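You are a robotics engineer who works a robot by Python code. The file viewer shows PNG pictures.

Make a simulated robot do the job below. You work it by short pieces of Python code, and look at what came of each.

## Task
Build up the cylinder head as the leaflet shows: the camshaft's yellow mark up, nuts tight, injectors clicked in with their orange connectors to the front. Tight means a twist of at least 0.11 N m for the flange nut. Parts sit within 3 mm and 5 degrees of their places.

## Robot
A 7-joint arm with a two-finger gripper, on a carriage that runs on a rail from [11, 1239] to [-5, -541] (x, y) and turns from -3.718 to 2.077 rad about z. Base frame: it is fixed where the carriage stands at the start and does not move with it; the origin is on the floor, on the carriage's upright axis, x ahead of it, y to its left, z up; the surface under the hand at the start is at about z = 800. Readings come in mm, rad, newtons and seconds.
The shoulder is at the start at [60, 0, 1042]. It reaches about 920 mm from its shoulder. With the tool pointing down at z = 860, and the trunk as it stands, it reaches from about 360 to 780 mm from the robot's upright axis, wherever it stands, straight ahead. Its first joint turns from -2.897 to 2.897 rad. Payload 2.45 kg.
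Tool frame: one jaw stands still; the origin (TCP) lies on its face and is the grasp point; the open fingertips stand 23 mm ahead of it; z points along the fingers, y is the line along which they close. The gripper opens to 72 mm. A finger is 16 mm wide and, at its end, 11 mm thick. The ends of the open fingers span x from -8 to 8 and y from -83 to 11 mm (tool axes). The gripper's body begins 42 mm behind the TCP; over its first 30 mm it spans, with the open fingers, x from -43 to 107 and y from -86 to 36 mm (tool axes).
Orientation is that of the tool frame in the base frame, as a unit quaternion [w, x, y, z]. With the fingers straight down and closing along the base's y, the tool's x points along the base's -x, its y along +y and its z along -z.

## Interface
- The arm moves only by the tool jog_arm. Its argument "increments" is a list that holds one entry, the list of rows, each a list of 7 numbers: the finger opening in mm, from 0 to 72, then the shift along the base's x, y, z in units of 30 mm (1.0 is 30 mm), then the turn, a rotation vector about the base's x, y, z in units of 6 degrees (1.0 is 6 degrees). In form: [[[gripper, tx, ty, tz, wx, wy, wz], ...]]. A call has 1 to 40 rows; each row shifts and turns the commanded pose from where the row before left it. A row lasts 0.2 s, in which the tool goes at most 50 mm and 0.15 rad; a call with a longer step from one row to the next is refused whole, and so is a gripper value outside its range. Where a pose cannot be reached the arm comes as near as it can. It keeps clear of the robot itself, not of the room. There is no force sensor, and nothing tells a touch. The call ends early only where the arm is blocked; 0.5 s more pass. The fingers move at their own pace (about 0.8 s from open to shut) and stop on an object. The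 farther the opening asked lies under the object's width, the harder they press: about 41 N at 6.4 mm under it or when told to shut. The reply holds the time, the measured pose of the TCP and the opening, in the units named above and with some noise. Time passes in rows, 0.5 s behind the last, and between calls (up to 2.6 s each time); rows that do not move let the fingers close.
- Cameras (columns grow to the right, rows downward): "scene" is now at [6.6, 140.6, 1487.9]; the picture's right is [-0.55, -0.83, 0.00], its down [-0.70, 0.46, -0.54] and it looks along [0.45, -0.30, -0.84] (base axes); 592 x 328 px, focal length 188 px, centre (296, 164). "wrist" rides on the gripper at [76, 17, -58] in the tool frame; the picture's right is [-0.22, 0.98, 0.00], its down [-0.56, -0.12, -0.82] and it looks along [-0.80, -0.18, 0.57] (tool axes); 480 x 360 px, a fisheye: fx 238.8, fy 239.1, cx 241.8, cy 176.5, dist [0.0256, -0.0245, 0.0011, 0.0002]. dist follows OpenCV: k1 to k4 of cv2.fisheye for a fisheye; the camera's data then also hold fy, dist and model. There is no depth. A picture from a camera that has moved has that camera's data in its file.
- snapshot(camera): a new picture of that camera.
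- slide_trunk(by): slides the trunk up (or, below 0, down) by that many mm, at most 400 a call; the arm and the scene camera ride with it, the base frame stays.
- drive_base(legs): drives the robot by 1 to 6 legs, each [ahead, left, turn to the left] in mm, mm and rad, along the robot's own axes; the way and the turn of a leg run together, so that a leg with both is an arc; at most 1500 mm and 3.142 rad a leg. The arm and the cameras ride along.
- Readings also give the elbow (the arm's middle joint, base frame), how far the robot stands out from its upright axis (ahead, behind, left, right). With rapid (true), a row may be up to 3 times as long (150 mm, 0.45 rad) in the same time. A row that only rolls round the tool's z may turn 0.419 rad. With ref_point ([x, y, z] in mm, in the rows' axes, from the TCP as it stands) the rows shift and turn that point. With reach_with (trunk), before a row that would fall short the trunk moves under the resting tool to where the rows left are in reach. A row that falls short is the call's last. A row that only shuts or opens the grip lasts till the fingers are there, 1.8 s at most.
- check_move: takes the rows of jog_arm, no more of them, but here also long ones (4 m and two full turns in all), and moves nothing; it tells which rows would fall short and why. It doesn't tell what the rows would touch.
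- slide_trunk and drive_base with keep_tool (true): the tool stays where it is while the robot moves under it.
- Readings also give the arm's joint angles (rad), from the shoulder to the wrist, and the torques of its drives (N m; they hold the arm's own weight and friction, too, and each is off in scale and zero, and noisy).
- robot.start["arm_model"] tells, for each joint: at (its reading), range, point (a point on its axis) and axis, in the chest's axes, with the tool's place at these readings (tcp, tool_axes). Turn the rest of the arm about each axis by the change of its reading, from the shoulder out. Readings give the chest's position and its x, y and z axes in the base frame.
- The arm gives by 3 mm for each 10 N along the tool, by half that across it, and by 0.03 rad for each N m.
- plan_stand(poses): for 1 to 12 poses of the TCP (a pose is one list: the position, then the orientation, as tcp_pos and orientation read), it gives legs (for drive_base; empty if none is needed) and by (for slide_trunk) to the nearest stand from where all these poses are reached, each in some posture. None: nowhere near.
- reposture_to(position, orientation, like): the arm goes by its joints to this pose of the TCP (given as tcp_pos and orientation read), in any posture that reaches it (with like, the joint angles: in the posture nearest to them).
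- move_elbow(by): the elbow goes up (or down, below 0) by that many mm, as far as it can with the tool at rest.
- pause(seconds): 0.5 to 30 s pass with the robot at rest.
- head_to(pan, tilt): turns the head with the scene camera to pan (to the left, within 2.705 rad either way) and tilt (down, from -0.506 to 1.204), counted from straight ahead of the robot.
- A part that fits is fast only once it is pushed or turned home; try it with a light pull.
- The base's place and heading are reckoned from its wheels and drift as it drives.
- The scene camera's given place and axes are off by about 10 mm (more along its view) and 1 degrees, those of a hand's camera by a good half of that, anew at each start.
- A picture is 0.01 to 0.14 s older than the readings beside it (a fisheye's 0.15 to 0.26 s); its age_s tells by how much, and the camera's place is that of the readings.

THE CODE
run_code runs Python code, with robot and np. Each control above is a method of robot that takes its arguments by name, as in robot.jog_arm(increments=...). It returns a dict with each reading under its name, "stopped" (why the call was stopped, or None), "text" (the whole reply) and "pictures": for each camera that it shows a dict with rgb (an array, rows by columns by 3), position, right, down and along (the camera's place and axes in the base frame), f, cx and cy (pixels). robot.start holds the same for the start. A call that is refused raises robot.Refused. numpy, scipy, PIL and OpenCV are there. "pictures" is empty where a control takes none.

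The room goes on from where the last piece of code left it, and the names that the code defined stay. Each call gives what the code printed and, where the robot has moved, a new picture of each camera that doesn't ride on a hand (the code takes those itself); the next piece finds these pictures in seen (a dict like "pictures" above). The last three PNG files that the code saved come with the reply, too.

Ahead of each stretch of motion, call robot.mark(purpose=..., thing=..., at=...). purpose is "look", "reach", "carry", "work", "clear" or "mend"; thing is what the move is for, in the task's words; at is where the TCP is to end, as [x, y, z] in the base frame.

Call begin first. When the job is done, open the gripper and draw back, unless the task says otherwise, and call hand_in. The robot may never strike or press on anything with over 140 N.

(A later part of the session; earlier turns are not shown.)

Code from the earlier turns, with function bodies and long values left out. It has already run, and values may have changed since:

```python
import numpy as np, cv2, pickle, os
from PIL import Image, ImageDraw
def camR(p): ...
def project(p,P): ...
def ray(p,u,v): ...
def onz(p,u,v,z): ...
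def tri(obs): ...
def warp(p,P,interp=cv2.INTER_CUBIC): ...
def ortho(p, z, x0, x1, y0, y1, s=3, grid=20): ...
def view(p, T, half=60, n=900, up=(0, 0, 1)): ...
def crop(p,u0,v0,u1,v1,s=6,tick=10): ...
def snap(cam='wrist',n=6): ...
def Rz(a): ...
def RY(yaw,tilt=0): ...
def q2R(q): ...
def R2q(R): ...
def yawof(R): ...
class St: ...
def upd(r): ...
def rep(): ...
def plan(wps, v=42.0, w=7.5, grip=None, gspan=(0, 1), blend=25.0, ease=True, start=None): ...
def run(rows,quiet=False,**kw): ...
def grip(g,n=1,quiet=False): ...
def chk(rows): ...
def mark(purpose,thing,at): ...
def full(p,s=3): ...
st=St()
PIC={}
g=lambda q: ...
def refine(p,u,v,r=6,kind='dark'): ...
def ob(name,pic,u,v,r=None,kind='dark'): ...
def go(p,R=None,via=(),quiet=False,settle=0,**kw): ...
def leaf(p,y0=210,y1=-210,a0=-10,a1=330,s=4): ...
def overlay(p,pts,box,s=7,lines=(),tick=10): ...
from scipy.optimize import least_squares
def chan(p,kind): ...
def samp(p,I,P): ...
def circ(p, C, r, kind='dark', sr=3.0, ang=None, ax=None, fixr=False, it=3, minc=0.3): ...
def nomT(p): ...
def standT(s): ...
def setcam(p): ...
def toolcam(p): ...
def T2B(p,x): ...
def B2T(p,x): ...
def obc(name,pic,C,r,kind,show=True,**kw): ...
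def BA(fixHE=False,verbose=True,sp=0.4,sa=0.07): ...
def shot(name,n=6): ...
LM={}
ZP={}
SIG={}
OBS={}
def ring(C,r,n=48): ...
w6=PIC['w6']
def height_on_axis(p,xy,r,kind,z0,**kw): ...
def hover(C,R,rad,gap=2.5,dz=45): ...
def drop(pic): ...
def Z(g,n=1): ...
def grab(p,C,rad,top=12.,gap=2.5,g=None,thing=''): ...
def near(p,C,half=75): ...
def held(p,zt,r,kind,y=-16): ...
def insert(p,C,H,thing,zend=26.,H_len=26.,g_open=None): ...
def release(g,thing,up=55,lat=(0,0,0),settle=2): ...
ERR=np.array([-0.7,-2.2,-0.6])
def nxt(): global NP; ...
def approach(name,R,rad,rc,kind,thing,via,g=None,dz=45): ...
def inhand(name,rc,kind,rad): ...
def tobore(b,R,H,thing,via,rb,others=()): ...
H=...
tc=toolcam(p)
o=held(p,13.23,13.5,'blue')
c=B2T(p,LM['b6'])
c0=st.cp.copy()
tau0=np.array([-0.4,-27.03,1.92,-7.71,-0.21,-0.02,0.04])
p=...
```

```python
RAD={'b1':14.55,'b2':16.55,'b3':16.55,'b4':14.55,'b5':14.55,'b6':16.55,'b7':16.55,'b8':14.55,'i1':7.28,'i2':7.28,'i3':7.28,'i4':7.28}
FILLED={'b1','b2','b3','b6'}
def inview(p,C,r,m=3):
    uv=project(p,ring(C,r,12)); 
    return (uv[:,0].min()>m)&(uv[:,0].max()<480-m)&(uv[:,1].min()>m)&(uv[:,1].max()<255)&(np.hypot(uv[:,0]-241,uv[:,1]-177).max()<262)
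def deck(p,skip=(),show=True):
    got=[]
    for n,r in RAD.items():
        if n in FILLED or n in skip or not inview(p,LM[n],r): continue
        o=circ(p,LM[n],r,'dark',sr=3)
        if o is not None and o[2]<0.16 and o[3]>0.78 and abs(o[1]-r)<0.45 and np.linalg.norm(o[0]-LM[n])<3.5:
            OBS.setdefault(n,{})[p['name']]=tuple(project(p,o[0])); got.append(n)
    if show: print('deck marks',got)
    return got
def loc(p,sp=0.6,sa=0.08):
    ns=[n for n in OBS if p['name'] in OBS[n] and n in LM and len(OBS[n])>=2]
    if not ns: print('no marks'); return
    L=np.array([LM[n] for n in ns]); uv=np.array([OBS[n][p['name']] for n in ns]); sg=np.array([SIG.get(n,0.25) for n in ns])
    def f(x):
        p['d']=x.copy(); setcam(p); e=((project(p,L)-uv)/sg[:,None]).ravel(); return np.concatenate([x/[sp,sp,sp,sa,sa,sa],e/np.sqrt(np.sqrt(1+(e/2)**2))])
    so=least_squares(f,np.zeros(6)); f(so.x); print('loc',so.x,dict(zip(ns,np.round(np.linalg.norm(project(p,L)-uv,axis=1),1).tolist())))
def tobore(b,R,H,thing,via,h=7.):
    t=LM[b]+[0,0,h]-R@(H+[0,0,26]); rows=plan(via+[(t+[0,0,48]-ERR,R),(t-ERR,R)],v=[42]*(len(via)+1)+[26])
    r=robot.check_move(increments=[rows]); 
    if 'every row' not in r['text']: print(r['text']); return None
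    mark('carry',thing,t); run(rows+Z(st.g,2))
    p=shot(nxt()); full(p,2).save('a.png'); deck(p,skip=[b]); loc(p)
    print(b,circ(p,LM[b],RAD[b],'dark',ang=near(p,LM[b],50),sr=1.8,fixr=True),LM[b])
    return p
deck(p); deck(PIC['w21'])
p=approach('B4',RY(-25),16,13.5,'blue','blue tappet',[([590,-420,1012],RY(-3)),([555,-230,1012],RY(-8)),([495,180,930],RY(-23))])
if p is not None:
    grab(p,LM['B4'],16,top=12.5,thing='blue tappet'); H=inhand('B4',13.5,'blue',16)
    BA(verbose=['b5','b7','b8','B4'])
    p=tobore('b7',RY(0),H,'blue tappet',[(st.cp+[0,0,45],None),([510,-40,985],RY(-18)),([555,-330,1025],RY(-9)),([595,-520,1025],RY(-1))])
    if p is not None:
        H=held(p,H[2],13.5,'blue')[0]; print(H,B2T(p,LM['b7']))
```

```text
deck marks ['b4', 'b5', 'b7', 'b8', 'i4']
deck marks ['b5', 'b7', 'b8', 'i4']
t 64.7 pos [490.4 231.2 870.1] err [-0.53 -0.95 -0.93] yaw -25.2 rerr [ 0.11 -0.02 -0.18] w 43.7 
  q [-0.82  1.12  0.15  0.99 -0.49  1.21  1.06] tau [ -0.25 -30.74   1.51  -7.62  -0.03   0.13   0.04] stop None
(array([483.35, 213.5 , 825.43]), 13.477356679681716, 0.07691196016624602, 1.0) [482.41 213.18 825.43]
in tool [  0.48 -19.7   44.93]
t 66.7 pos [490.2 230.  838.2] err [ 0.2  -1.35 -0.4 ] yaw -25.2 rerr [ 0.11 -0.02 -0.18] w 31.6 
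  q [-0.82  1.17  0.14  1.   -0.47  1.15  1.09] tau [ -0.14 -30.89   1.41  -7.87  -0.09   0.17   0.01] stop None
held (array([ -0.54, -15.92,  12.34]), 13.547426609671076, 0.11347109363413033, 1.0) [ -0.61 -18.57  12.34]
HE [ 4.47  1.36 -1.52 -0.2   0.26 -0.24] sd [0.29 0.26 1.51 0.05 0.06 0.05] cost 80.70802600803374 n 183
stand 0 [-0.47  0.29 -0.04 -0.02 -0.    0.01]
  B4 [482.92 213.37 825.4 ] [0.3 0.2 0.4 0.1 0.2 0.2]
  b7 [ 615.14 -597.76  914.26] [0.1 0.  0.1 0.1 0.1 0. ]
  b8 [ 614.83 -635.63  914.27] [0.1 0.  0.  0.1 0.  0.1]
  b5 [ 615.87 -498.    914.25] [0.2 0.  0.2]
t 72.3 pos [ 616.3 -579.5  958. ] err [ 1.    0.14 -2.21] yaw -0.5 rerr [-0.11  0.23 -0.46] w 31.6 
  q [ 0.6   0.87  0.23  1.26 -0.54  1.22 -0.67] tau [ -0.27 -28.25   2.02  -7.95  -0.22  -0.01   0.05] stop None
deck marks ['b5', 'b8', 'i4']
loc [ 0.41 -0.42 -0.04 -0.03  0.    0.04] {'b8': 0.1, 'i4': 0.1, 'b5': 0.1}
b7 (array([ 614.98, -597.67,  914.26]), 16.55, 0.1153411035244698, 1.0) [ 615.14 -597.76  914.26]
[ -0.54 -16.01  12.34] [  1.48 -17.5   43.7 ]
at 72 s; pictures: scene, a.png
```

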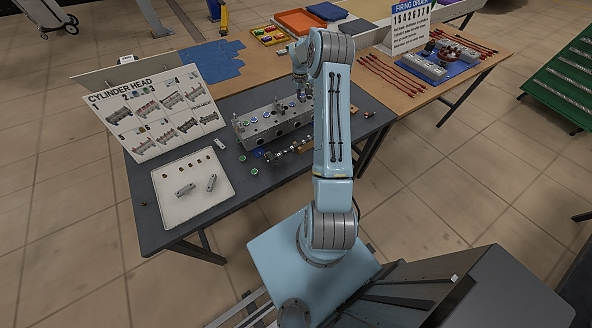

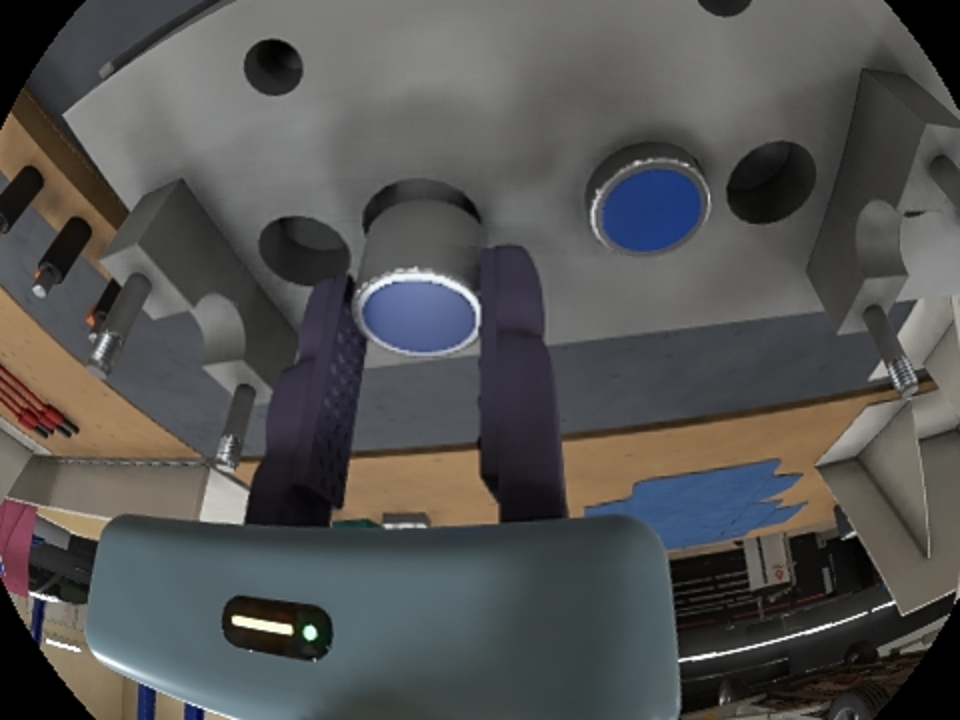

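```python
def insert2(p,b,H,thing,zend=26.,L=26.,tol=0.45):
    C=LM[b]
    for k in range(3):
        c=B2T(p,C); d=p['T'][1]@np.array([c[0]-H[0],c[1]-H[1],0]); gap=c[2]-(H[2]+L); print('corr',d,'gap %.1f'%gap)
        if np.linalg.norm(d)<(1.0 if k==0 else 0.8) or k==2: break
        t=st.cp+d-[0,0,max(0,gap-2.5)]; mark('carry',thing,t); go(t,v=6,ease=False,settle=2,quiet=True)
        p=shot(nxt()); deck(p,skip=[b],show=False); loc(p)
    base=st.cp+d; dn=np.array([0,0,-1.]); tot=c[2]-zend; tau0=st.tau.copy(); e0=p['T'][0]-st.cp
    mark('carry',thing,base+dn*tot)
    go(base+dn*(gap+5.5),via=[(base+dn*max(gap-2,0.3),None)],v=[4,4],ease=False,quiet=True)
    gv=st.pos-st.cp-e0; print('give',gv,st.tau-tau0)
    if gv[2]>3 and st.tau[1]-tau0[1]>2.5: print('JAM?'); return False
    if tot-gap-5.5>1:
        go(base+dn*tot,v=5,ease=False,quiet=True); gv=st.pos-st.cp-e0; print('give',gv,st.tau-tau0)
    return gv[2]<3.2
if insert2(p,'b7',H,'blue tappet'):
    FILLED.add('b7'); release(40,'blue tappet',up=68); p=shot(nxt()); full(p,2).save('b.png'); deck(p); loc(p)
    print(height_on_axis(p,LM['b7'][:2],13.4,'blue',921))
```

```text
corr [-2.02 -1.48  0.01] gap 5.4
loc [ 0.08 -0.4  -0.59 -0.04 -0.    0.03] {'b8': 0.1, 'i4': 0.1, 'b5': 0.1}
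corr [ 0.78  0.4  -0.  ] gap 3.2
loc [ 0.88 -0.15 -1.03 -0.05 -0.01  0.04] {'b8': 0.1, 'i4': 0.1, 'b5': 0.2}
corr [ 0.05 -0.58  0.  ] gap 3.0
give [-0.76  0.23 -0.8 ] [ 0.32 -0.38 -0.1   0.19 -0.03 -0.09  0.03]
give [-1.36 -0.87 -0.06] [ 0.18 -0.28  0.    0.13 -0.01 -0.07  0.04]
t 77.0 pos [ 614.4 -581.9 1008.3] err [ 0.29 -1.81 -1.06] yaw -0.0 rerr [-0.    0.11 -0.  ] w 39.5 
  q [ 0.59  0.81  0.23  1.22 -0.56  1.34 -0.74] tau [  0.17 -27.27   1.85  -8.15  -0.16   0.03  -0.04] stop None
deck marks ['b5', 'b8']
loc [ 0.48  0.6  -0.79  0.   -0.01  0.03] {'b8': 0.3, 'b5': 0.2}
(array([ 614.96, -598.16,  922.41]), 13.411479409189663)
at 77 s; pictures: scene, b.png
```

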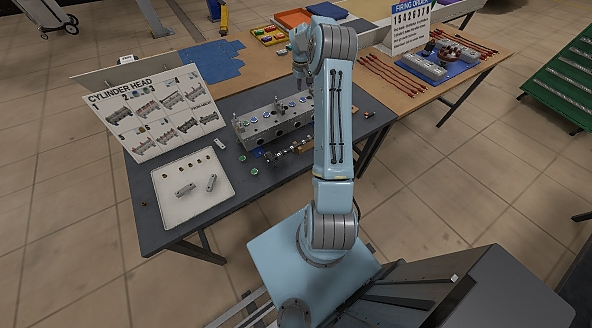

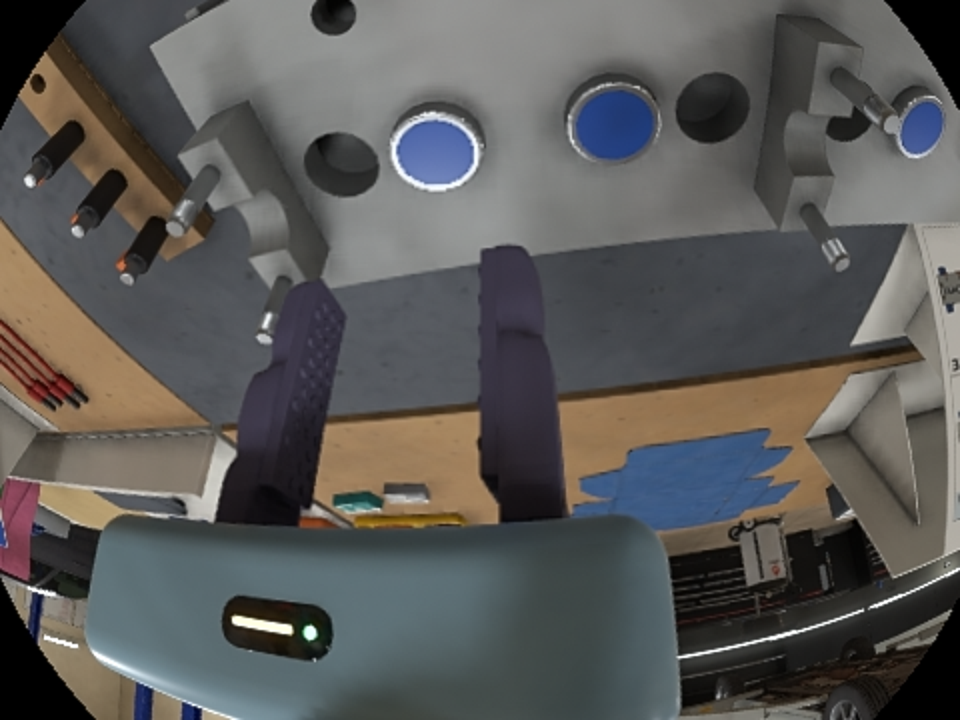

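```python
ERR=np.array([-0.2,-1.9,-0.9])
def tobore(b,R,H,thing,via,h=7.,L=26.,axis=(0,0,1)):
    t=LM[b]+[0,0,h+L]-R@H; rows=plan(via+[(t+[0,0,48]-ERR,R),(t+[0,0,10]-ERR,R),(t-ERR,R)],v=[42]*(len(via)+1)+[24,10])
    r=robot.check_move(increments=[rows]); 
    if 'every row' not in r['text']: print(r['text']); return None
    mark('carry',thing,t); run(rows+Z(st.g,2))
    p=shot(nxt()); full(p,2).save('a.png'); deck(p,skip=[b]); loc(p)
    print(b,circ(p,LM[b],RAD[b],'dark',ang=near(p,LM[b],50),sr=1.8,fixr=True),LM[b])
    return p
p=approach('G1',RY(-80),14,11.3,'green','green tappet',[([545,-430,1012],RY(-30)),([462,-245,935],RY(-74))])
if p is not None:
    full(p,2).save('b.png')
    grab(p,LM['G1'],14,top=12.5,thing='green tappet'); H=inhand('G1',11.3,'green',14)
    p=tobore('b8',RY(-82),H,'green tappet',[(st.cp+[0,0,60],None),([500,-330,990],RY(-80)),([580,-520,1025],RY(-82))])
    if p is not None:
        H=held(p,H[2],11.3,'green',-14)[0]; print(H,B2T(p,LM['b8']))
```

```text
t 80.2 pos [ 452.2 -224.6  869.8] err [-0.09 -0.76 -1.45] yaw -80.0 rerr [ 0.19 -0.31 -0.02] w 39.5 
  q [-0.21  0.62 -0.05  2.22  0.02  0.34  1.37] tau [  0.18 -19.89   0.31  -3.63  -0.03   0.18  -0.05] stop None
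(array([ 435.81, -229.5 ,  825.35]), 11.357198171157306, 0.07500848784472325, 1.0) [ 435.84 -228.61  825.35]
in tool [ -0.92 -17.98  44.61]
t 82.4 pos [ 452.  -225.4  838.8] err [ 0.84 -0.47 -0.33] yaw -80.0 rerr [ 0.19 -0.31 -0.02] w 27.2 
  q [-0.2   0.7  -0.04  2.23  0.06  0.25  1.38] tau [ -0.34 -20.09   0.05  -3.3   -0.1    0.2    0.  ] stop None
held (array([ -0.89, -14.22,  13.26]), 11.542223169882426, 0.11624723984830432, 1.0) [ -0.41 -16.31  13.26]
t 86.3 pos [ 628.4 -631.4  959.6] err [-0.58 -0.53 -1.83] yaw -82.0 rerr [ 0.5  -0.13  0.03] w 27.2 
  q [ 0.48  0.96 -0.12  1.04 -0.27  1.35  0.45] tau [ -0.17 -29.79  -0.58  -8.48  -0.22   0.26  -0.02] stop None
deck marks ['i4']
loc [ 0.17 -0.31  0.07 -0.   -0.    0.01] {'i4': 0.0}
b8 (array([ 614.82, -635.3 ,  914.27]), 14.55, 0.04373068185773654, 0.7058823529411765) [ 614.83 -635.63  914.27]
[ -0.81 -14.2   13.26] [ -1.67 -14.74  45.18]
at 86 s; pictures: scene, b.png, a.png
```

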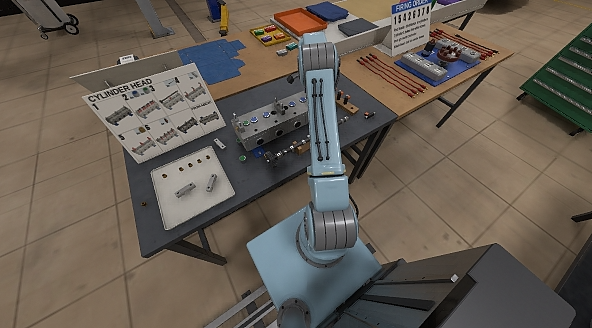

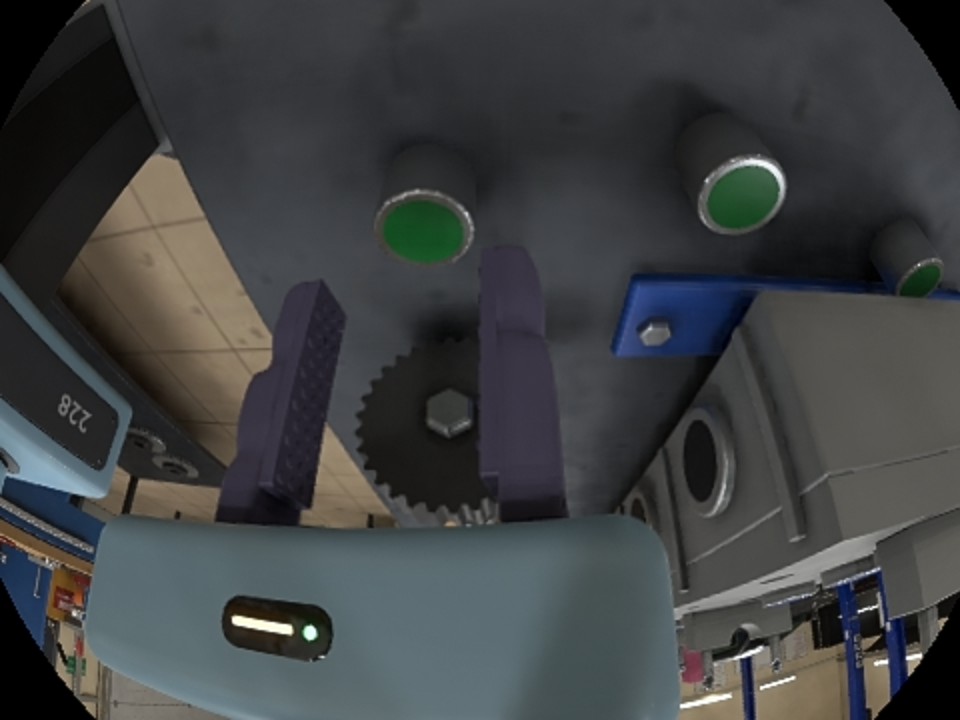

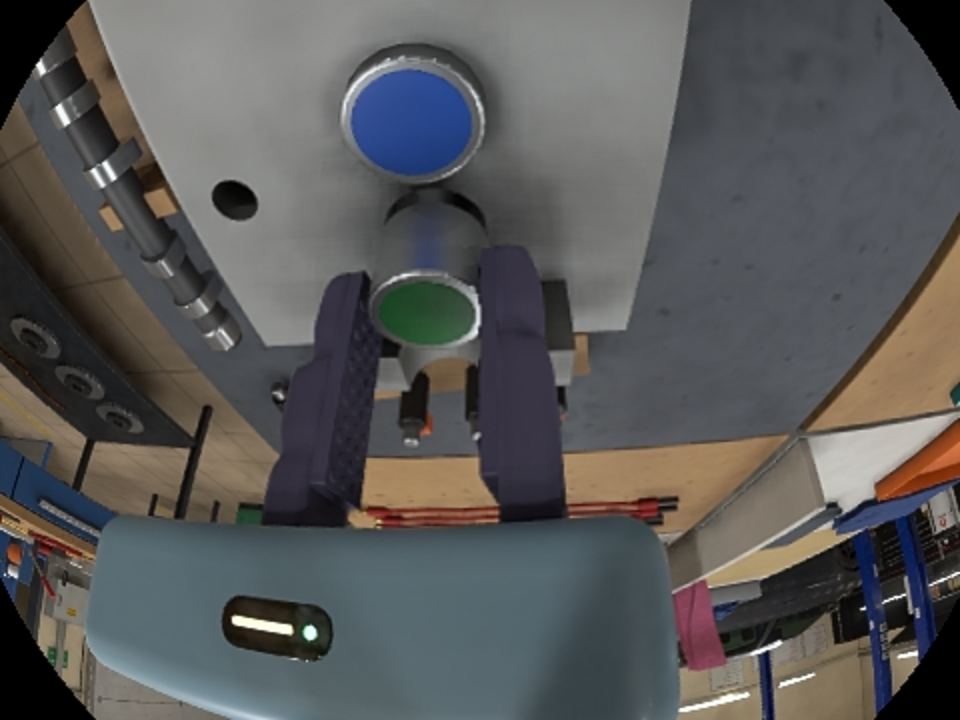

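```python
obc('b8',p['name'],LM['b8'],RAD['b8'],'dark',ang=near(p,LM['b8'],50),sr=1.8,fixr=True); loc(p)
if insert2(p,'b8',H,'green tappet'):
    FILLED.add('b8'); release(36,'green tappet',up=68,lat=(0,10,0)); p=shot(nxt()); full(p,2).save('b.png'); deck(p); loc(p)
    print(height_on_axis(p,LM['b8'][:2],11.4,'green',921))
pg=PIC['w29'] if False else [q for q in PIC.values() if abs(q['tcp'][0]-452.2)<0.2 and q['tcp'][2]>860][0]; print(pg['name'])
obc('G2',pg['name'],LM['G2'],11.3,'green')
for q,uv in [(pg['name'],(461,140)),('w2',(28,93)),('w1',(160,87))]:
    X=onz(PIC[q],*uv,825.3); print(q,X,circ(PIC[q],X,11.4,'green',ang=[(0,180)],fixr=True,sr=5))
im=Image.new('RGB',(1500,500))
for i,q in enumerate([pg['name'],'w2','w1']): im.paste(ortho(PIC[q],825.3,580,680,-290,-190,s=5,grid=10),(500*i,0))
im.save('c.png')
```

```text
b8 w31 [ 614.82 -635.3   914.27] r 14.55 res 0.04 ok 0.71
loc [ 0.22 -0.35  0.25 -0.01 -0.02 -0.02] {'b8': 0.2, 'i4': 0.1}
corr [-0.47 -0.89 -0.01] gap 6.1
loc [ 0.37  0.32 -0.48  0.   -0.02 -0.01] {'i4': 0.1}
corr [ 0.08 -0.25 -0.  ] gap 2.9
give [-1.37  0.27  0.41] [ 0.19  0.29  0.23  0.37  0.1  -0.05  0.04]
give [-0.77 -0.33  0.77] [ 0.02  0.64  0.09  0.37  0.05 -0.05  0.03]
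t 90.6 pos [ 630.2 -623.8 1008.6] err [ 0.42 -1.96 -1.08] yaw -82.0 rerr [0.48 0.03 0.03] w 36.3 
  q [ 0.48  0.91 -0.1   1.   -0.33  1.46  0.43] tau [  0.2  -28.46  -0.36  -8.9   -0.21   0.24  -0.02] stop None
deck marks ['i4']
loc [ 0.23  0.54 -0.38  0.01 -0.02 -0.01] {'i4': 0.1}
(array([ 614.35, -635.52,  921.93]), 11.259715089251102)
w29
G2 w29 [ 527.59 -216.83  825.36] r 11.47 res 0.06 ok 1.00
w29 [ 635.08 -246.46  825.3 ] (array([ 634.83, -248.27,  825.3 ]), 11.4, 0.19586373163633475, 1.0)
w2 [ 630.88 -243.23  825.3 ] (array([ 632.  , -245.42,  825.3 ]), 11.4, 0.12206832878999307, 1.0)
w1 [ 632.44 -244.93  825.3 ] (array([ 632.12, -246.71,  825.3 ]), 11.4, 0.10539715161100727, 1.0)
at 91 s; pictures: scene, b.png, c.png
```

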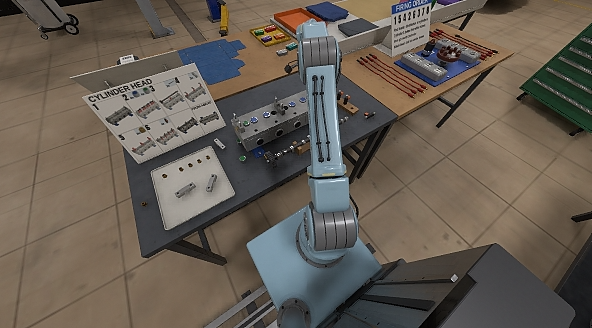

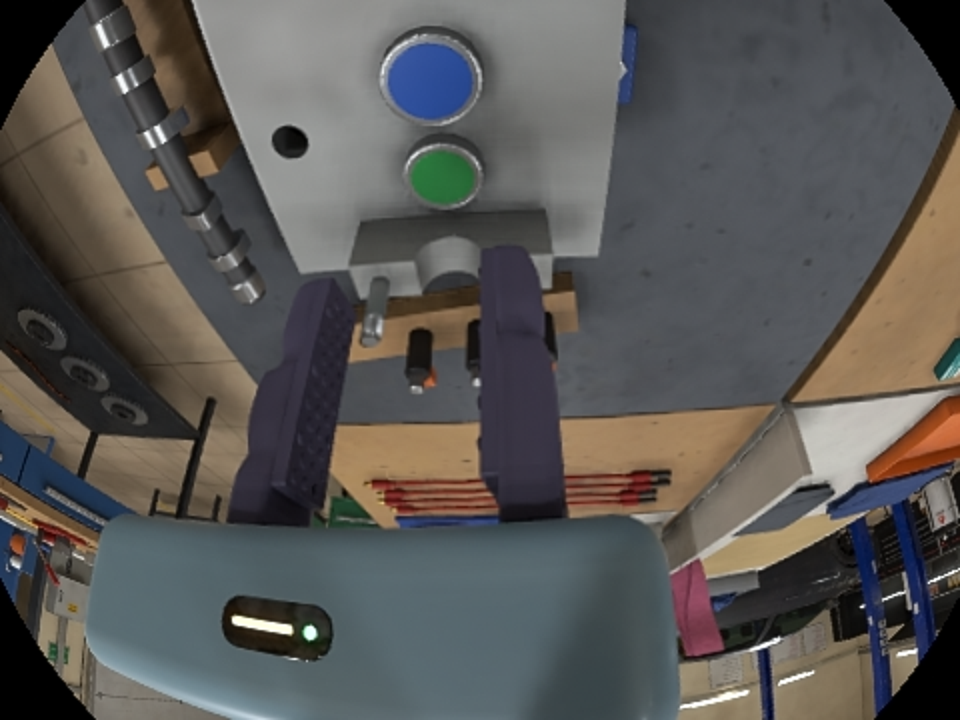

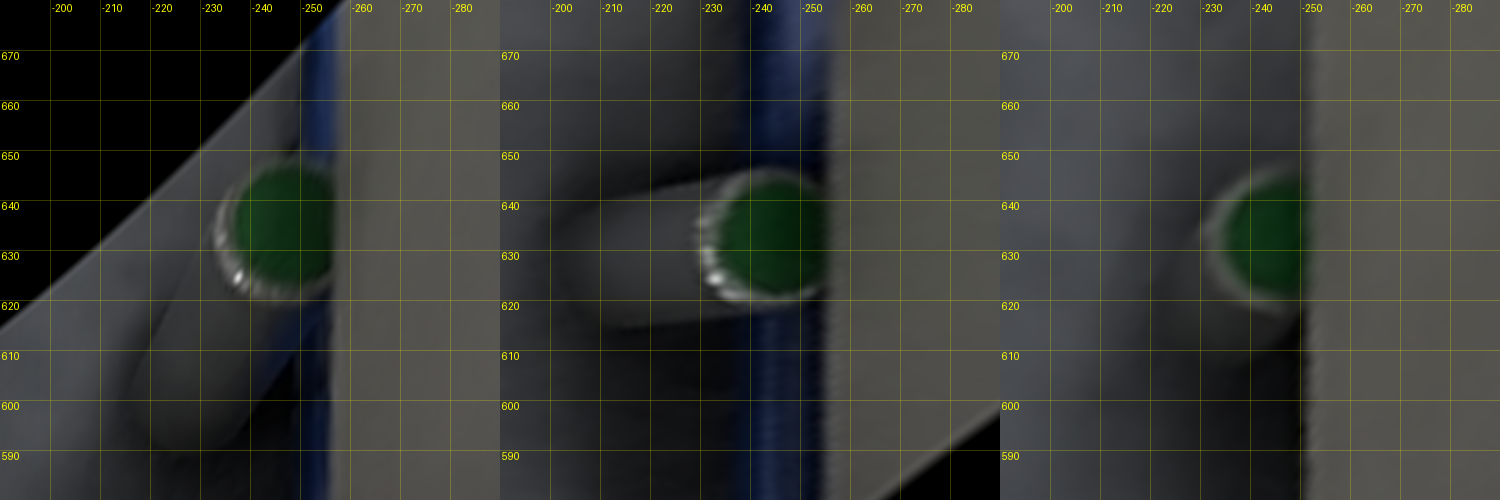

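```python
del OBS['G2']['w29']; obc('G2','w29',LM['G2'],11.4,'green'); 
BA(verbose=['G2','b4','b5'])
print('corner',onz(w6,327.3,113.3,914.25),onz(PIC['w12'],395,92,914.25),onz(PIC['w13'],374.5,66,914.25))
Rg=RY(-63,15); C=LM['G2']; Pg=np.array([0,-16.5,18.])
tg=C-[0,0,6]-Rg@Pg; th=tg+[0,0,30]
def boxpts(t,R,g=72):
    B=[[x,y,z] for x in(-43,107) for y in (-86,36) for z in(-42,-72)]
    return t+np.array(B)@R.T
print(tg,boxpts(tg,Rg))
rows=plan([([590,-450,1020],RY(-76,5)),(th+[0,15,125],RY(-65,13)),(th+[0,4,45],Rg),(th-ERR,Rg)],v=[42,42,40,25],grip=40); chk(rows)
mark('reach','green tappet',th); run(rows+Z(40,2))
p=shot(nxt()); full(p,2).save('a.png'); print(circ(p,C,11.5,'green',sr=4),C)
S=snap('scene',8); u,v=project(S,st.pos); crop(S,u-50,v-60,u+50,v+30,s=10,tick=0).save('b.png')
```

```text
G2 w29 [ 527.59 -216.83  825.36] r 11.47 res 0.06 ok 1.00
HE [ 4.58  1.41 -1.58 -0.18  0.27 -0.21] sd [0.21 0.18 1.5  0.04 0.06 0.04] cost 110.45002774739046 n 217
stand 0 [-0.26  0.23  0.   -0.01 -0.    0.  ]
  G2 [ 526.91 -215.83  825.56] [0.2 0.1 0.  0.1 0.2]
  b4 [ 616.3  -435.88  914.57] [0.1 0.1 0.1 0.1 0.2 0.1 0.2]
  b5 [ 615.64 -497.9   914.58] [0.3 0.1 0.1 0.  0.1 0.2 0.1]
corner [ 542.48 -247.7   914.25] [ 543.32 -246.5   914.25] [ 543.27 -247.29  914.25]
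[ 539.49 -204.19  836.94] [[ 476.79 -270.56  888.64]
 [ 473.26 -263.64  917.62]
 [ 585.49 -215.17  888.64]
 [ 581.97 -208.25  917.62]
 [ 411.01 -141.46  849.82]
 [ 407.48 -134.54  878.8 ]
 [ 519.71  -86.07  849.82]
 [ 516.19  -79.16  878.8 ]]
every row is in reach
t 94.3 pos [ 538.9 -204.7  866.5] err [-0.79 -2.41 -1.34] yaw -63.1 rerr [ 0.28 -0.27 -0.07] w 40.4 
  q [-0.43  0.75 -0.21  1.95 -0.39  0.48  1.51] tau [ -0.19 -22.93  -1.13  -4.91  -0.27   0.27  -0.09] stop None
(array([ 527.36, -216.37,  825.56]), 11.62380530576884, 0.08150490366362106, 1.0) [ 526.91 -215.83  825.56]
at 94 s; pictures: scene, a.png, b.png
```

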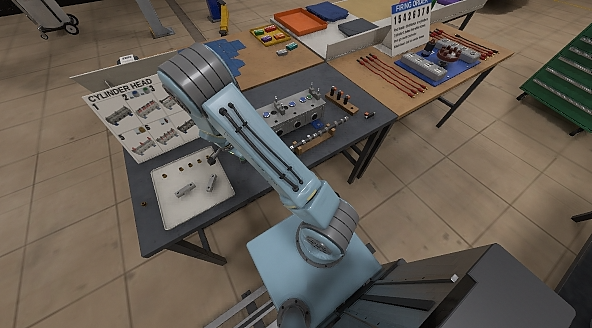

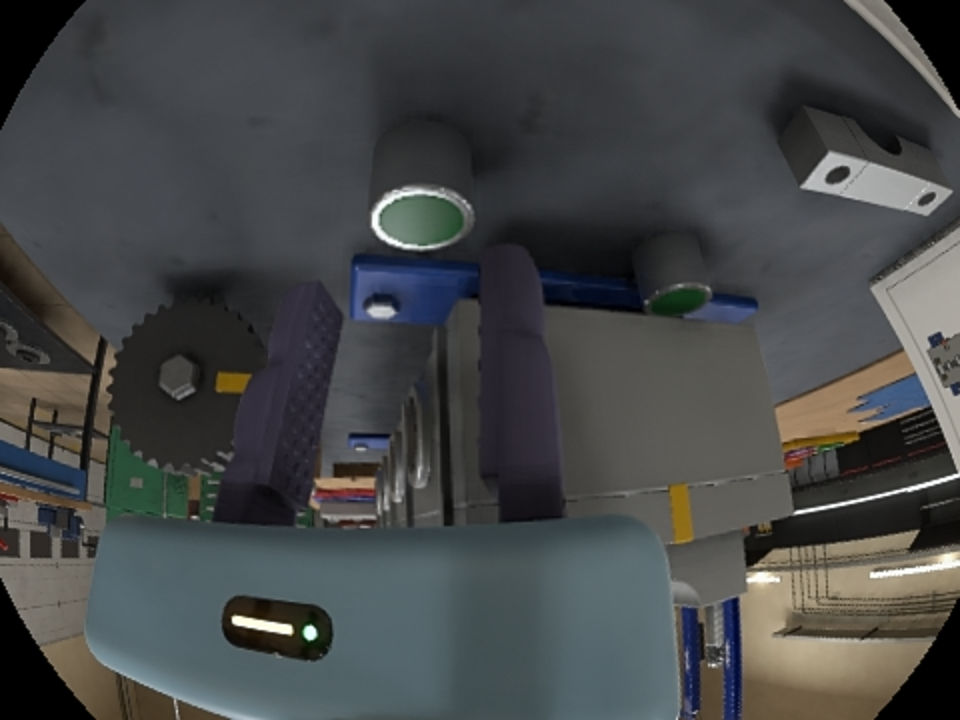

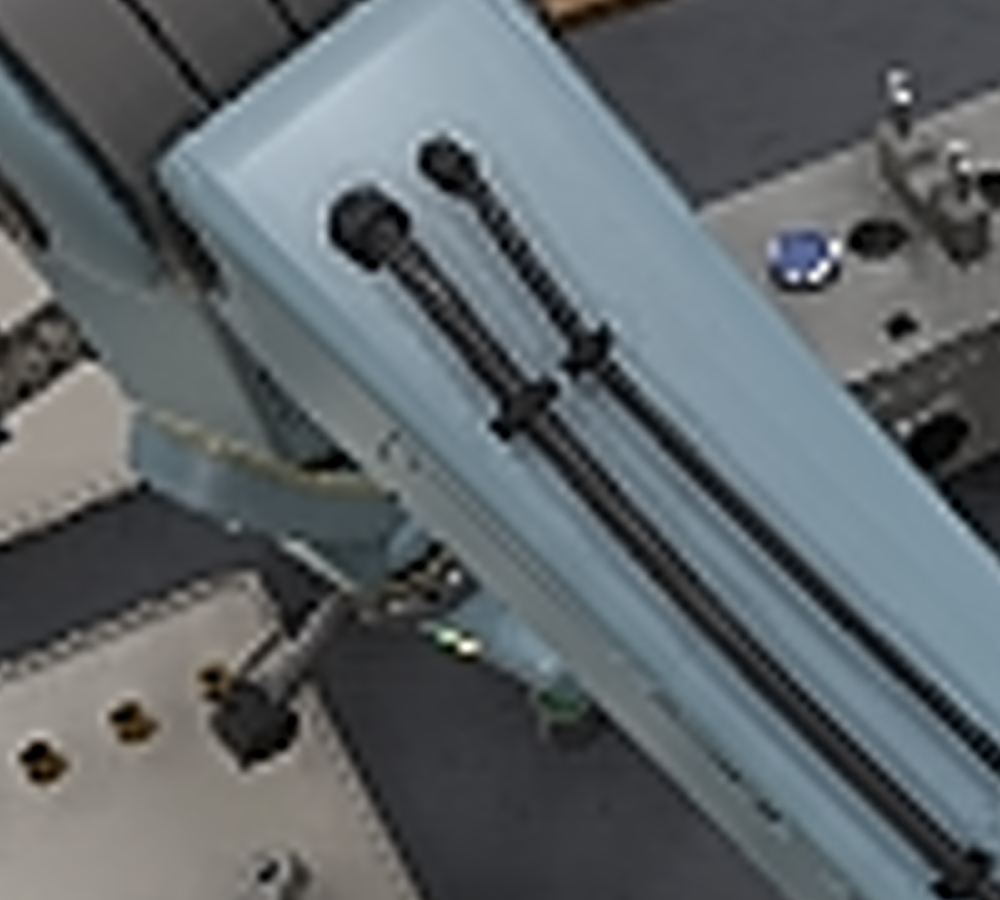

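```python
pn=p['name']
obc('G2',pn,C,11.5,'green'); obc('cCa',pn,LM['cCa'],4.4,'dark'); obc('cCb',pn,LM['cCb'],4.4,'dark')
obc('G3',pn,[632.5,-246.5,825.5],11.5,'green',ang=[(40,220)],fixr=True,sr=4); SIG['G3']=0.5; ZP['G3']='gtop'
obc('G3','w29',[634,-247.5,825.5],11.4,'green',ang=[(20,200)],fixr=True,sr=3); obc('G3','w2',[632,-245.5,825.5],11.3,'green',ang=[(0,180)],fixr=True,sr=3); obc('G3','w1',[632,-246.5,825.5],11.1,'green',ang=[(0,180)],fixr=True,sr=3)
BA(verbose=['G2','G3','cCa','cCb','b4'])
C=LM['G2']; Rt=p['T'][1]; d=(C-[0,0,6]-Rt@Pg)-p['T'][0]; print(d)
crop(p,220,100,420,290,s=6).save('a.png')
```

```text
G2 w34 [ 527.36 -216.37  825.56] r 11.64 res 0.11 ok 1.00
cCa w34 [ 644.43 -166.59  819.27] r 4.58 res 0.06 ok 1.00
cCb w34 [ 697.65 -155.13  819.31] r 4.41 res 0.18 ok 1.00
G3 w34 [ 633.32 -247.44  825.5 ] r 11.50 res 0.18 ok 1.00
G3 w29 [ 633.39 -247.22  825.5 ] r 11.40 res 0.12 ok 1.00
G3 w2 [ 631.95 -245.57  825.5 ] r 11.30 res 0.12 ok 1.00
G3 w1 [ 632.07 -246.64  825.5 ] r 11.10 res 0.09 ok 1.00
HE [ 4.62  1.42 -2.37 -0.16  0.26 -0.22] sd [0.2  0.17 1.22 0.04 0.06 0.04] cost 114.97319818649525 n 229
stand 0 [-0.04  0.43  0.02 -0.01 -0.01 -0.01]
  G2 [ 526.93 -215.83  826.29] [0.1 0.1 0.  0.1 0.1 0. ]
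  cCa [ 642.77 -165.79  820.41] [0.3 0.3 0.3 0.  0.1]
  cCb [ 695.55 -154.36  820.44] [0.1 0.1 0.3 0.2 0.1 0.1]
  b4 [ 616.28 -435.91  915.42] [0.1 0.1 0.1 0.1 0.2 0.1 0.2]
  G3 [ 632.4  -246.64  826.29] [0.1 0.4 0.3 0.2]
[  0.17   0.07 -29.03]
at 94 s; pictures: a.png
```

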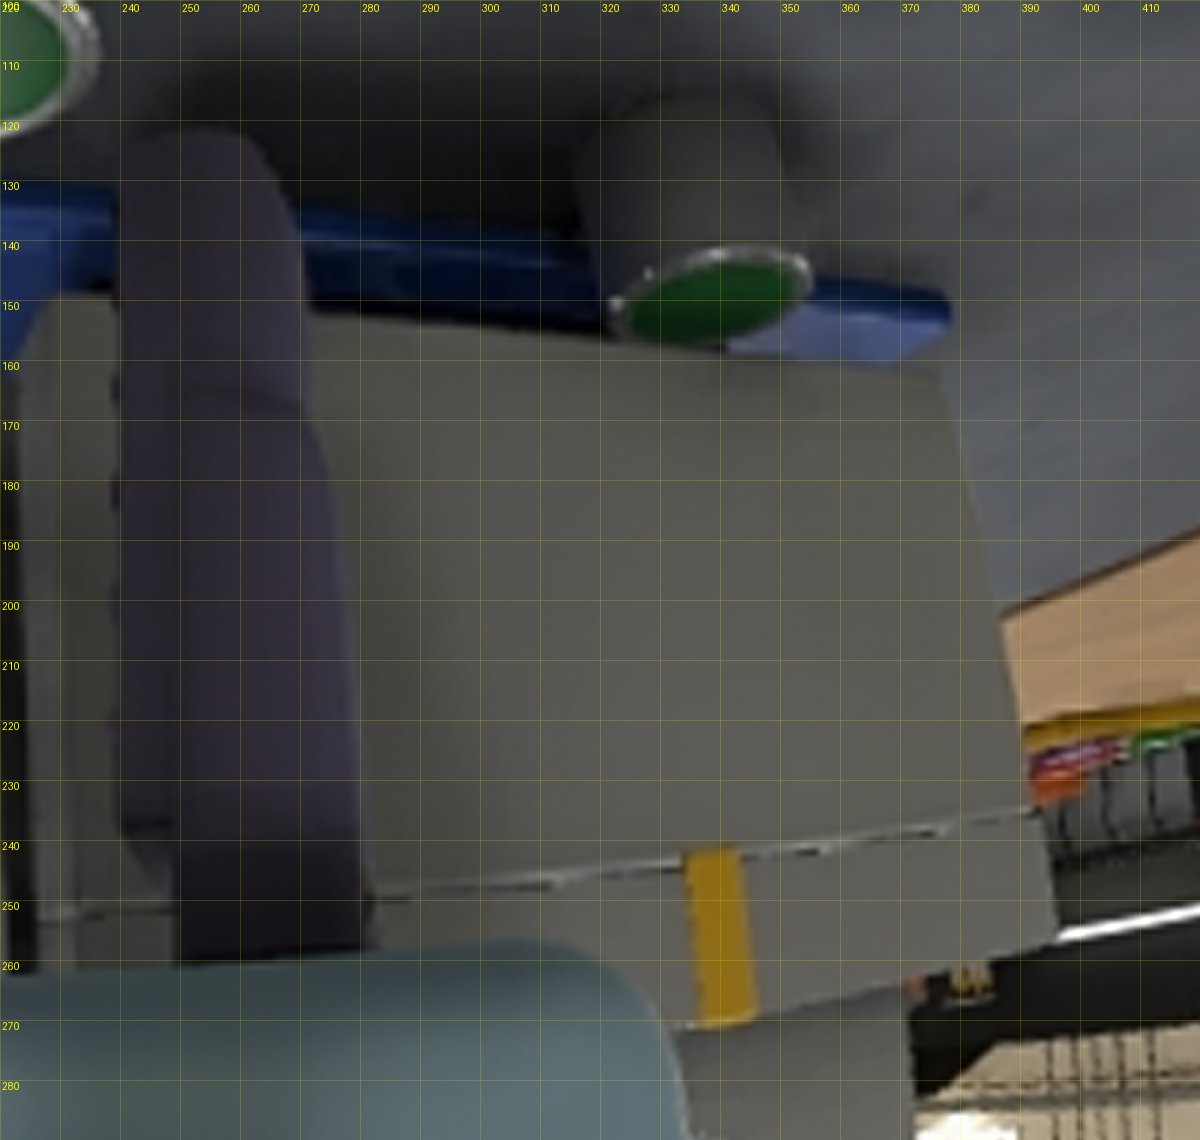

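```python
t=st.cp+d; mark('reach','green tappet',t)
run(plan([(t+[0,0,14],None),(t,None)],v=[16,10])+Z(40)+Z(20)+Z(20))
p=shot(nxt()); o=circ(p,C+p['T'][1]@np.array([0,2.5,0]),11.5,'green',ang=near(p,C,150)); print(o)
H=B2T(p,o[0]); AX=p['T'][1].T@np.array([0,0,-1.]); print(H,AX)
crop(p,150,80,290,220,s=6).save('b.png')
Rg=RY(-84,15); t=LM['b4']+[0,0,7+26]-Rg@H; print(t,boxpts(t-[0,0,17],Rg))
rows=plan([(st.cp+[0,3,50],None),([530,-205,990],RY(-68,15)),([590,-330,1030],RY(-78,15)),(t+[0,8,55]-ERR,Rg),(t+[0,0,10]-ERR,Rg),(t-ERR,Rg)],v=[35,42,42,42,24,10]); chk(rows)
if 25<st.w<29:
    mark('carry','green tappet',t); run(rows+Z(20,2))
    p=shot(nxt()); full(p,2).save('a.png'); deck(p,skip=['b4']); loc(p)
    print(circ(p,LM['b4'],14.55,'dark',ang=near(p,LM['b4'],50),sr=2.5,fixr=True),LM['b4'],T2B(p,H+26*AX))
```

```text
t 96.3 pos [ 539.1 -203.7  836.5] err [-0.77 -1.48 -2.32] yaw -63.1 rerr [ 0.3  -0.02 -0.1 ] w 27.4 
  q [-0.43  0.81 -0.2   1.94 -0.41  0.42  1.57] tau [ -0.17 -23.04  -1.33  -4.47  -0.23   0.19  -0.03] stop None
(array([ 529.5 , -213.65,  826.3 ]), 11.364969607651394, 0.1219356922090018, 1.0)
[ -1.05 -13.65  11.44] [ 0.26 -0.    0.97]
[ 629.44 -430.53  959.2 ] [[ 547.12 -470.01  993.9 ]
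 [ 546.31 -462.29 1022.87]
 [ 668.45 -457.26  993.9 ]
 [ 667.64 -449.54 1022.87]
 [ 531.97 -325.92  955.07]
 [ 531.16 -318.2   984.05]
 [ 653.31 -313.17  955.07]
 [ 652.49 -305.44  984.05]]
every row is in reach
t 99.6 pos [ 630.  -430.2  959.2] err [ 0.36 -1.57 -0.9 ] yaw -83.9 rerr [0.36 0.01 0.13] w 27.4 
  q [ 0.01  0.76 -0.25  1.53 -0.36  0.93  1.11] tau [  0.01 -24.97  -1.34  -7.77  -0.3    0.1   -0.07] stop None
deck marks ['i2']
loc [-0.51  0.51 -0.02  0.01  0.01 -0.01] {'i2': 0.1}
(array([ 616.43, -435.72,  915.42]), 14.55, 0.18444622041655734, 0.8823529411764706) [ 616.28 -435.91  915.42] [ 616.64 -435.2   922.32]
at 100 s; pictures: scene, b.png, a.png
```

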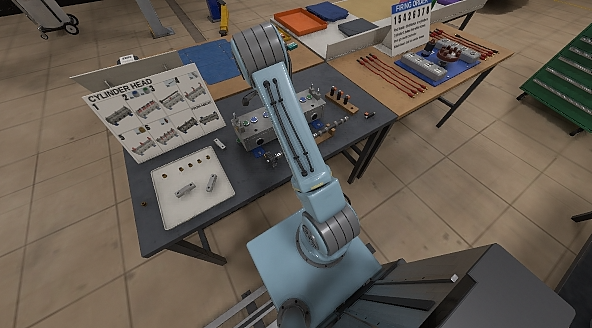

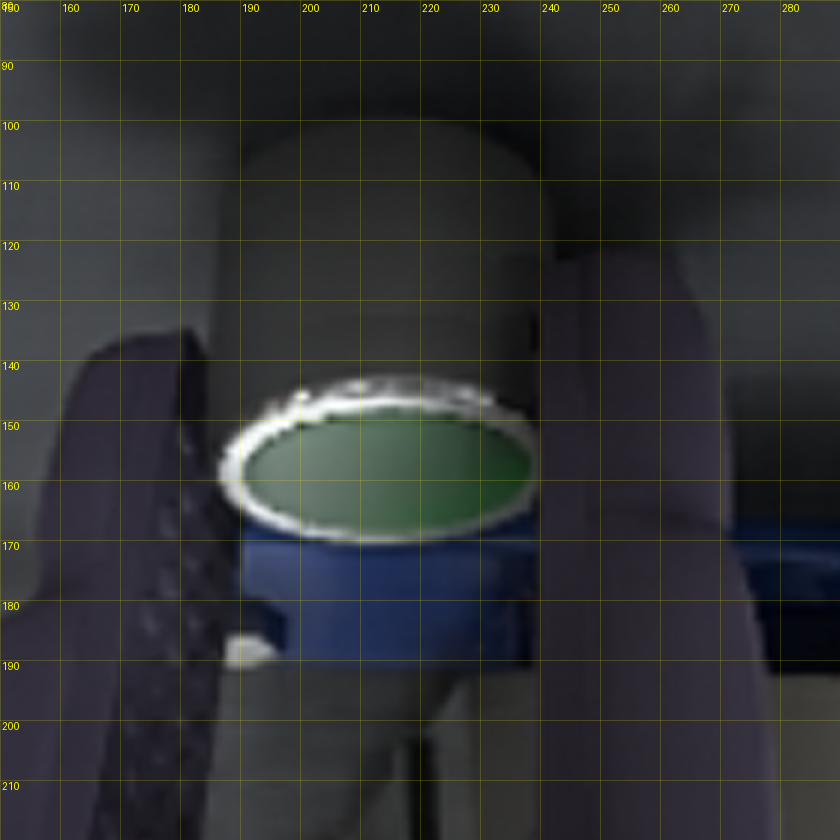

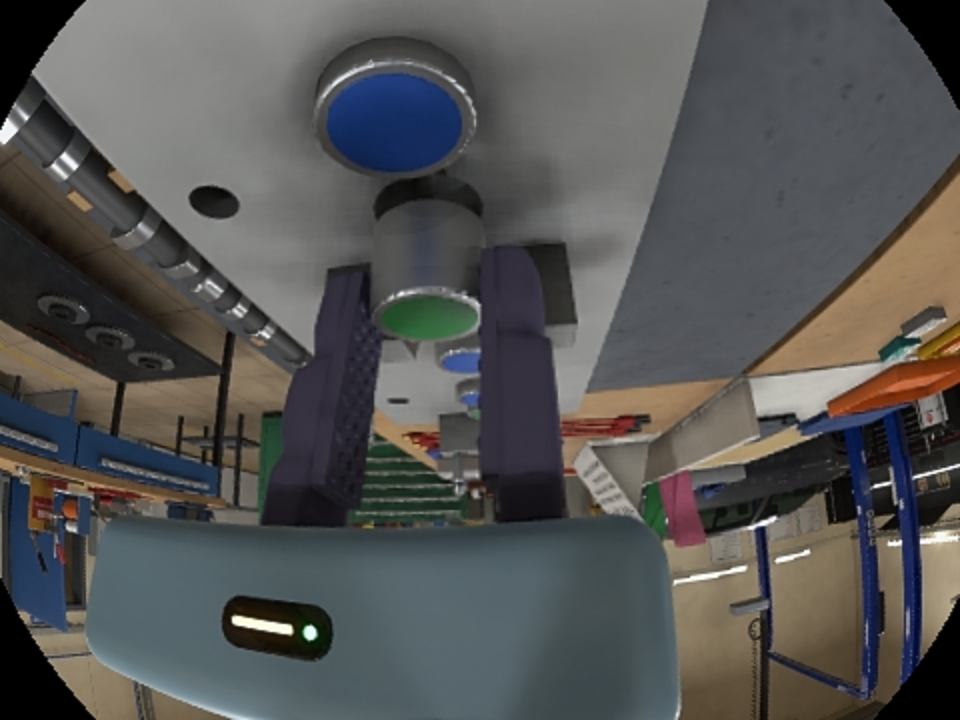

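```python
tau0=st.tau.copy(); e0=p['T'][0]-st.cp; base=st.cp+[-0.1,0.1,0]
mark('carry','green tappet',base-[0,0,17])
go(base-[0,0,12],v=4,ease=False,quiet=True); gv=st.pos-st.cp-e0; print('give',gv,st.tau-tau0)
if not(gv[2]>2.5 and st.tau[1]-tau0[1]>2.2):
    go(base-[0,0,17],v=5,ease=False,quiet=True); gv=st.pos-st.cp-e0; print('give',gv,st.tau-tau0)
    if gv[2]<3:
        FILLED.add('b4'); release(36,'green tappet',up=72,lat=(0,10,0)); p=shot(nxt()); full(p,2).save('b.png'); deck(p); loc(p)
        print(height_on_axis(p,LM['b4'][:2],11.4,'green',922))
```

```text
give [-0.25 -0.32 -0.22] [ 0.05 -0.94 -0.46  0.27 -0.02 -0.27  0.08]
give [-0.55  0.88  0.08] [-0.17 -0.27 -0.44  0.67 -0.05 -0.13  0.08]
t 103.0 pos [ 630.7 -418.7 1014.1] err [-0.04 -0.3  -1.  ] yaw -83.9 rerr [0.36 0.01 0.13] w 36.4 
  q [-0.02  0.69 -0.26  1.48 -0.39  1.08  1.05] tau [  0.06 -23.74  -1.5   -7.75  -0.36  -0.05   0.01] stop None
deck marks ['i2', 'i4']
loc [ 0.33  0.19 -0.32 -0.02 -0.02 -0.04] {'i2': 0.2, 'i4': 0.2}
(array([ 616.05, -435.86,  923.5 ]), 11.35341443983816)
at 103 s; pictures: scene, b.png
```

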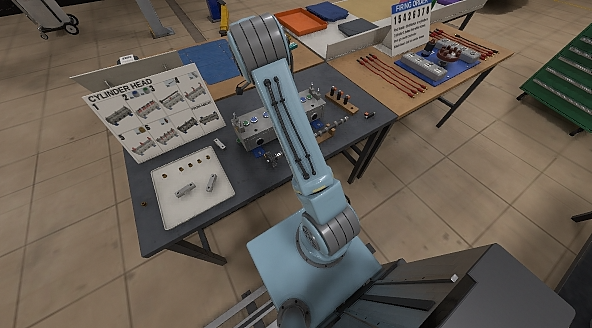

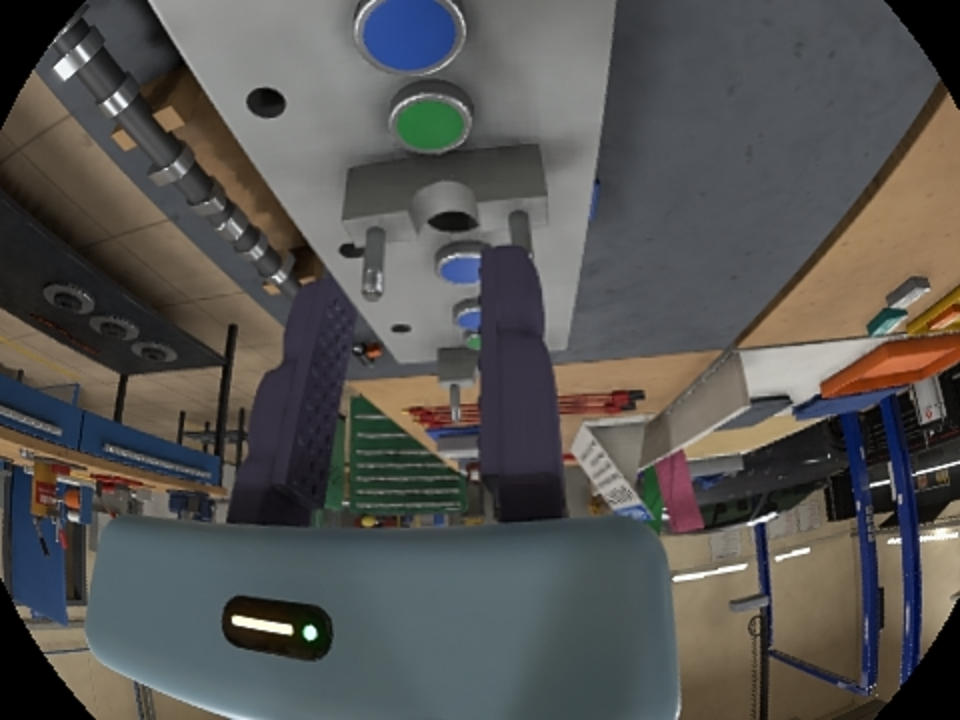

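```python
def onplane(p,u,v,P0,n):
    d=ray(p,u,v); o=p['position']; return o+d*((np.asarray(P0)-o)@n)/(d@n)
w34=PIC['w34']; n=np.array([0.0115,1,0]); cs=[onz(w6,327.3,113.3,915.4),onz(PIC['w12'],395,92,915.4),onz(PIC['w13'],374.5,66,915.4)]; print(cs)
P0=np.mean(cs,0)
for uv in [(280,152.7),(320,157),(376,162),(396.3,256),(340,271.3)]: print(onplane(w34,*uv,P0,n))
print(onz(w34,396.3,256,915.4))
C=LM['G3']; Rg=RY(-90.6,34); tg=np.array([C[0],C[1]-3.5,818.])-Rg@np.array([-8,-16.5,23]); th=tg+[0,26,26]
print(tg,boxpts(tg,Rg))
rows=plan([([640,-300,1025],RY(-87,20)),([648,-195,1000],RY(-90,28)),(th+[0,10,45],Rg),(th-ERR,Rg)],v=[42,42,40,22],grip=40); chk(rows)
```

```text
[array([ 542.56, -248.04,  915.4 ]), array([ 543.31, -246.89,  915.4 ]), array([ 543.25, -247.61,  915.4 ])]
[ 580.57 -247.95  831.72]
[ 614.15 -248.33  832.22]
[ 677.4  -249.06  831.26]
[ 679.85 -249.09  914.98]
[ 616.57 -248.36  916.37]
[ 686.3  -254.33  915.4 ]
[ 649.1  -230.82  832.59] [[ 562.98 -242.08  891.46]
 [ 563.16 -225.31  916.33]
 [ 684.97 -243.36  891.46]
 [ 685.15 -226.59  916.33]
 [ 564.28 -117.73  807.58]
 [ 564.46 -100.96  832.45]
 [ 686.28 -119.01  807.58]
 [ 686.45 -102.24  832.45]]
every row is in reach
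at 103 s; pictures: scene
```

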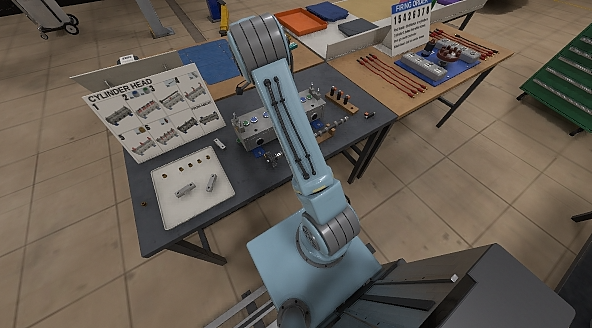

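```python
mark('reach','green tappet',th); run(rows+Z(40,2))
p=shot(nxt()); full(p,2).save('a.png'); o=circ(p,C,11.5,'green',ang=[(-40,220)],sr=4); print(o,C)
S=snap('scene',8); u,v=project(S,st.pos); crop(S,u-50,v-60,u+50,v+30,s=10,tick=0).save('b.png')
overlay(p,[],(150,50,290,190),s=7,lines=[ring(C,11.5),ring(C-[0,0,25],14),np.linspace([600,-248.2,832],[660,-248.9,832],10)]).save('c.png')
```

```text
t 105.9 pos [ 648.8 -204.8  858.2] err [-0.5  -1.88 -1.29] yaw -90.8 rerr [ 0.38 -0.32 -0.15] w 40.4 
  q [-0.53  1.07 -0.41  1.34 -0.56  1.13  1.74] tau [ -0.16 -28.39  -3.28  -6.08  -0.55   0.23  -0.13] stop None
(array([ 631.94, -245.64,  826.29]), 11.253967241131654, 0.6061657870021557, 0.9655172413793104) [ 632.4  -246.64  826.29]
at 106 s; pictures: scene, a.png, b.png, c.png
```

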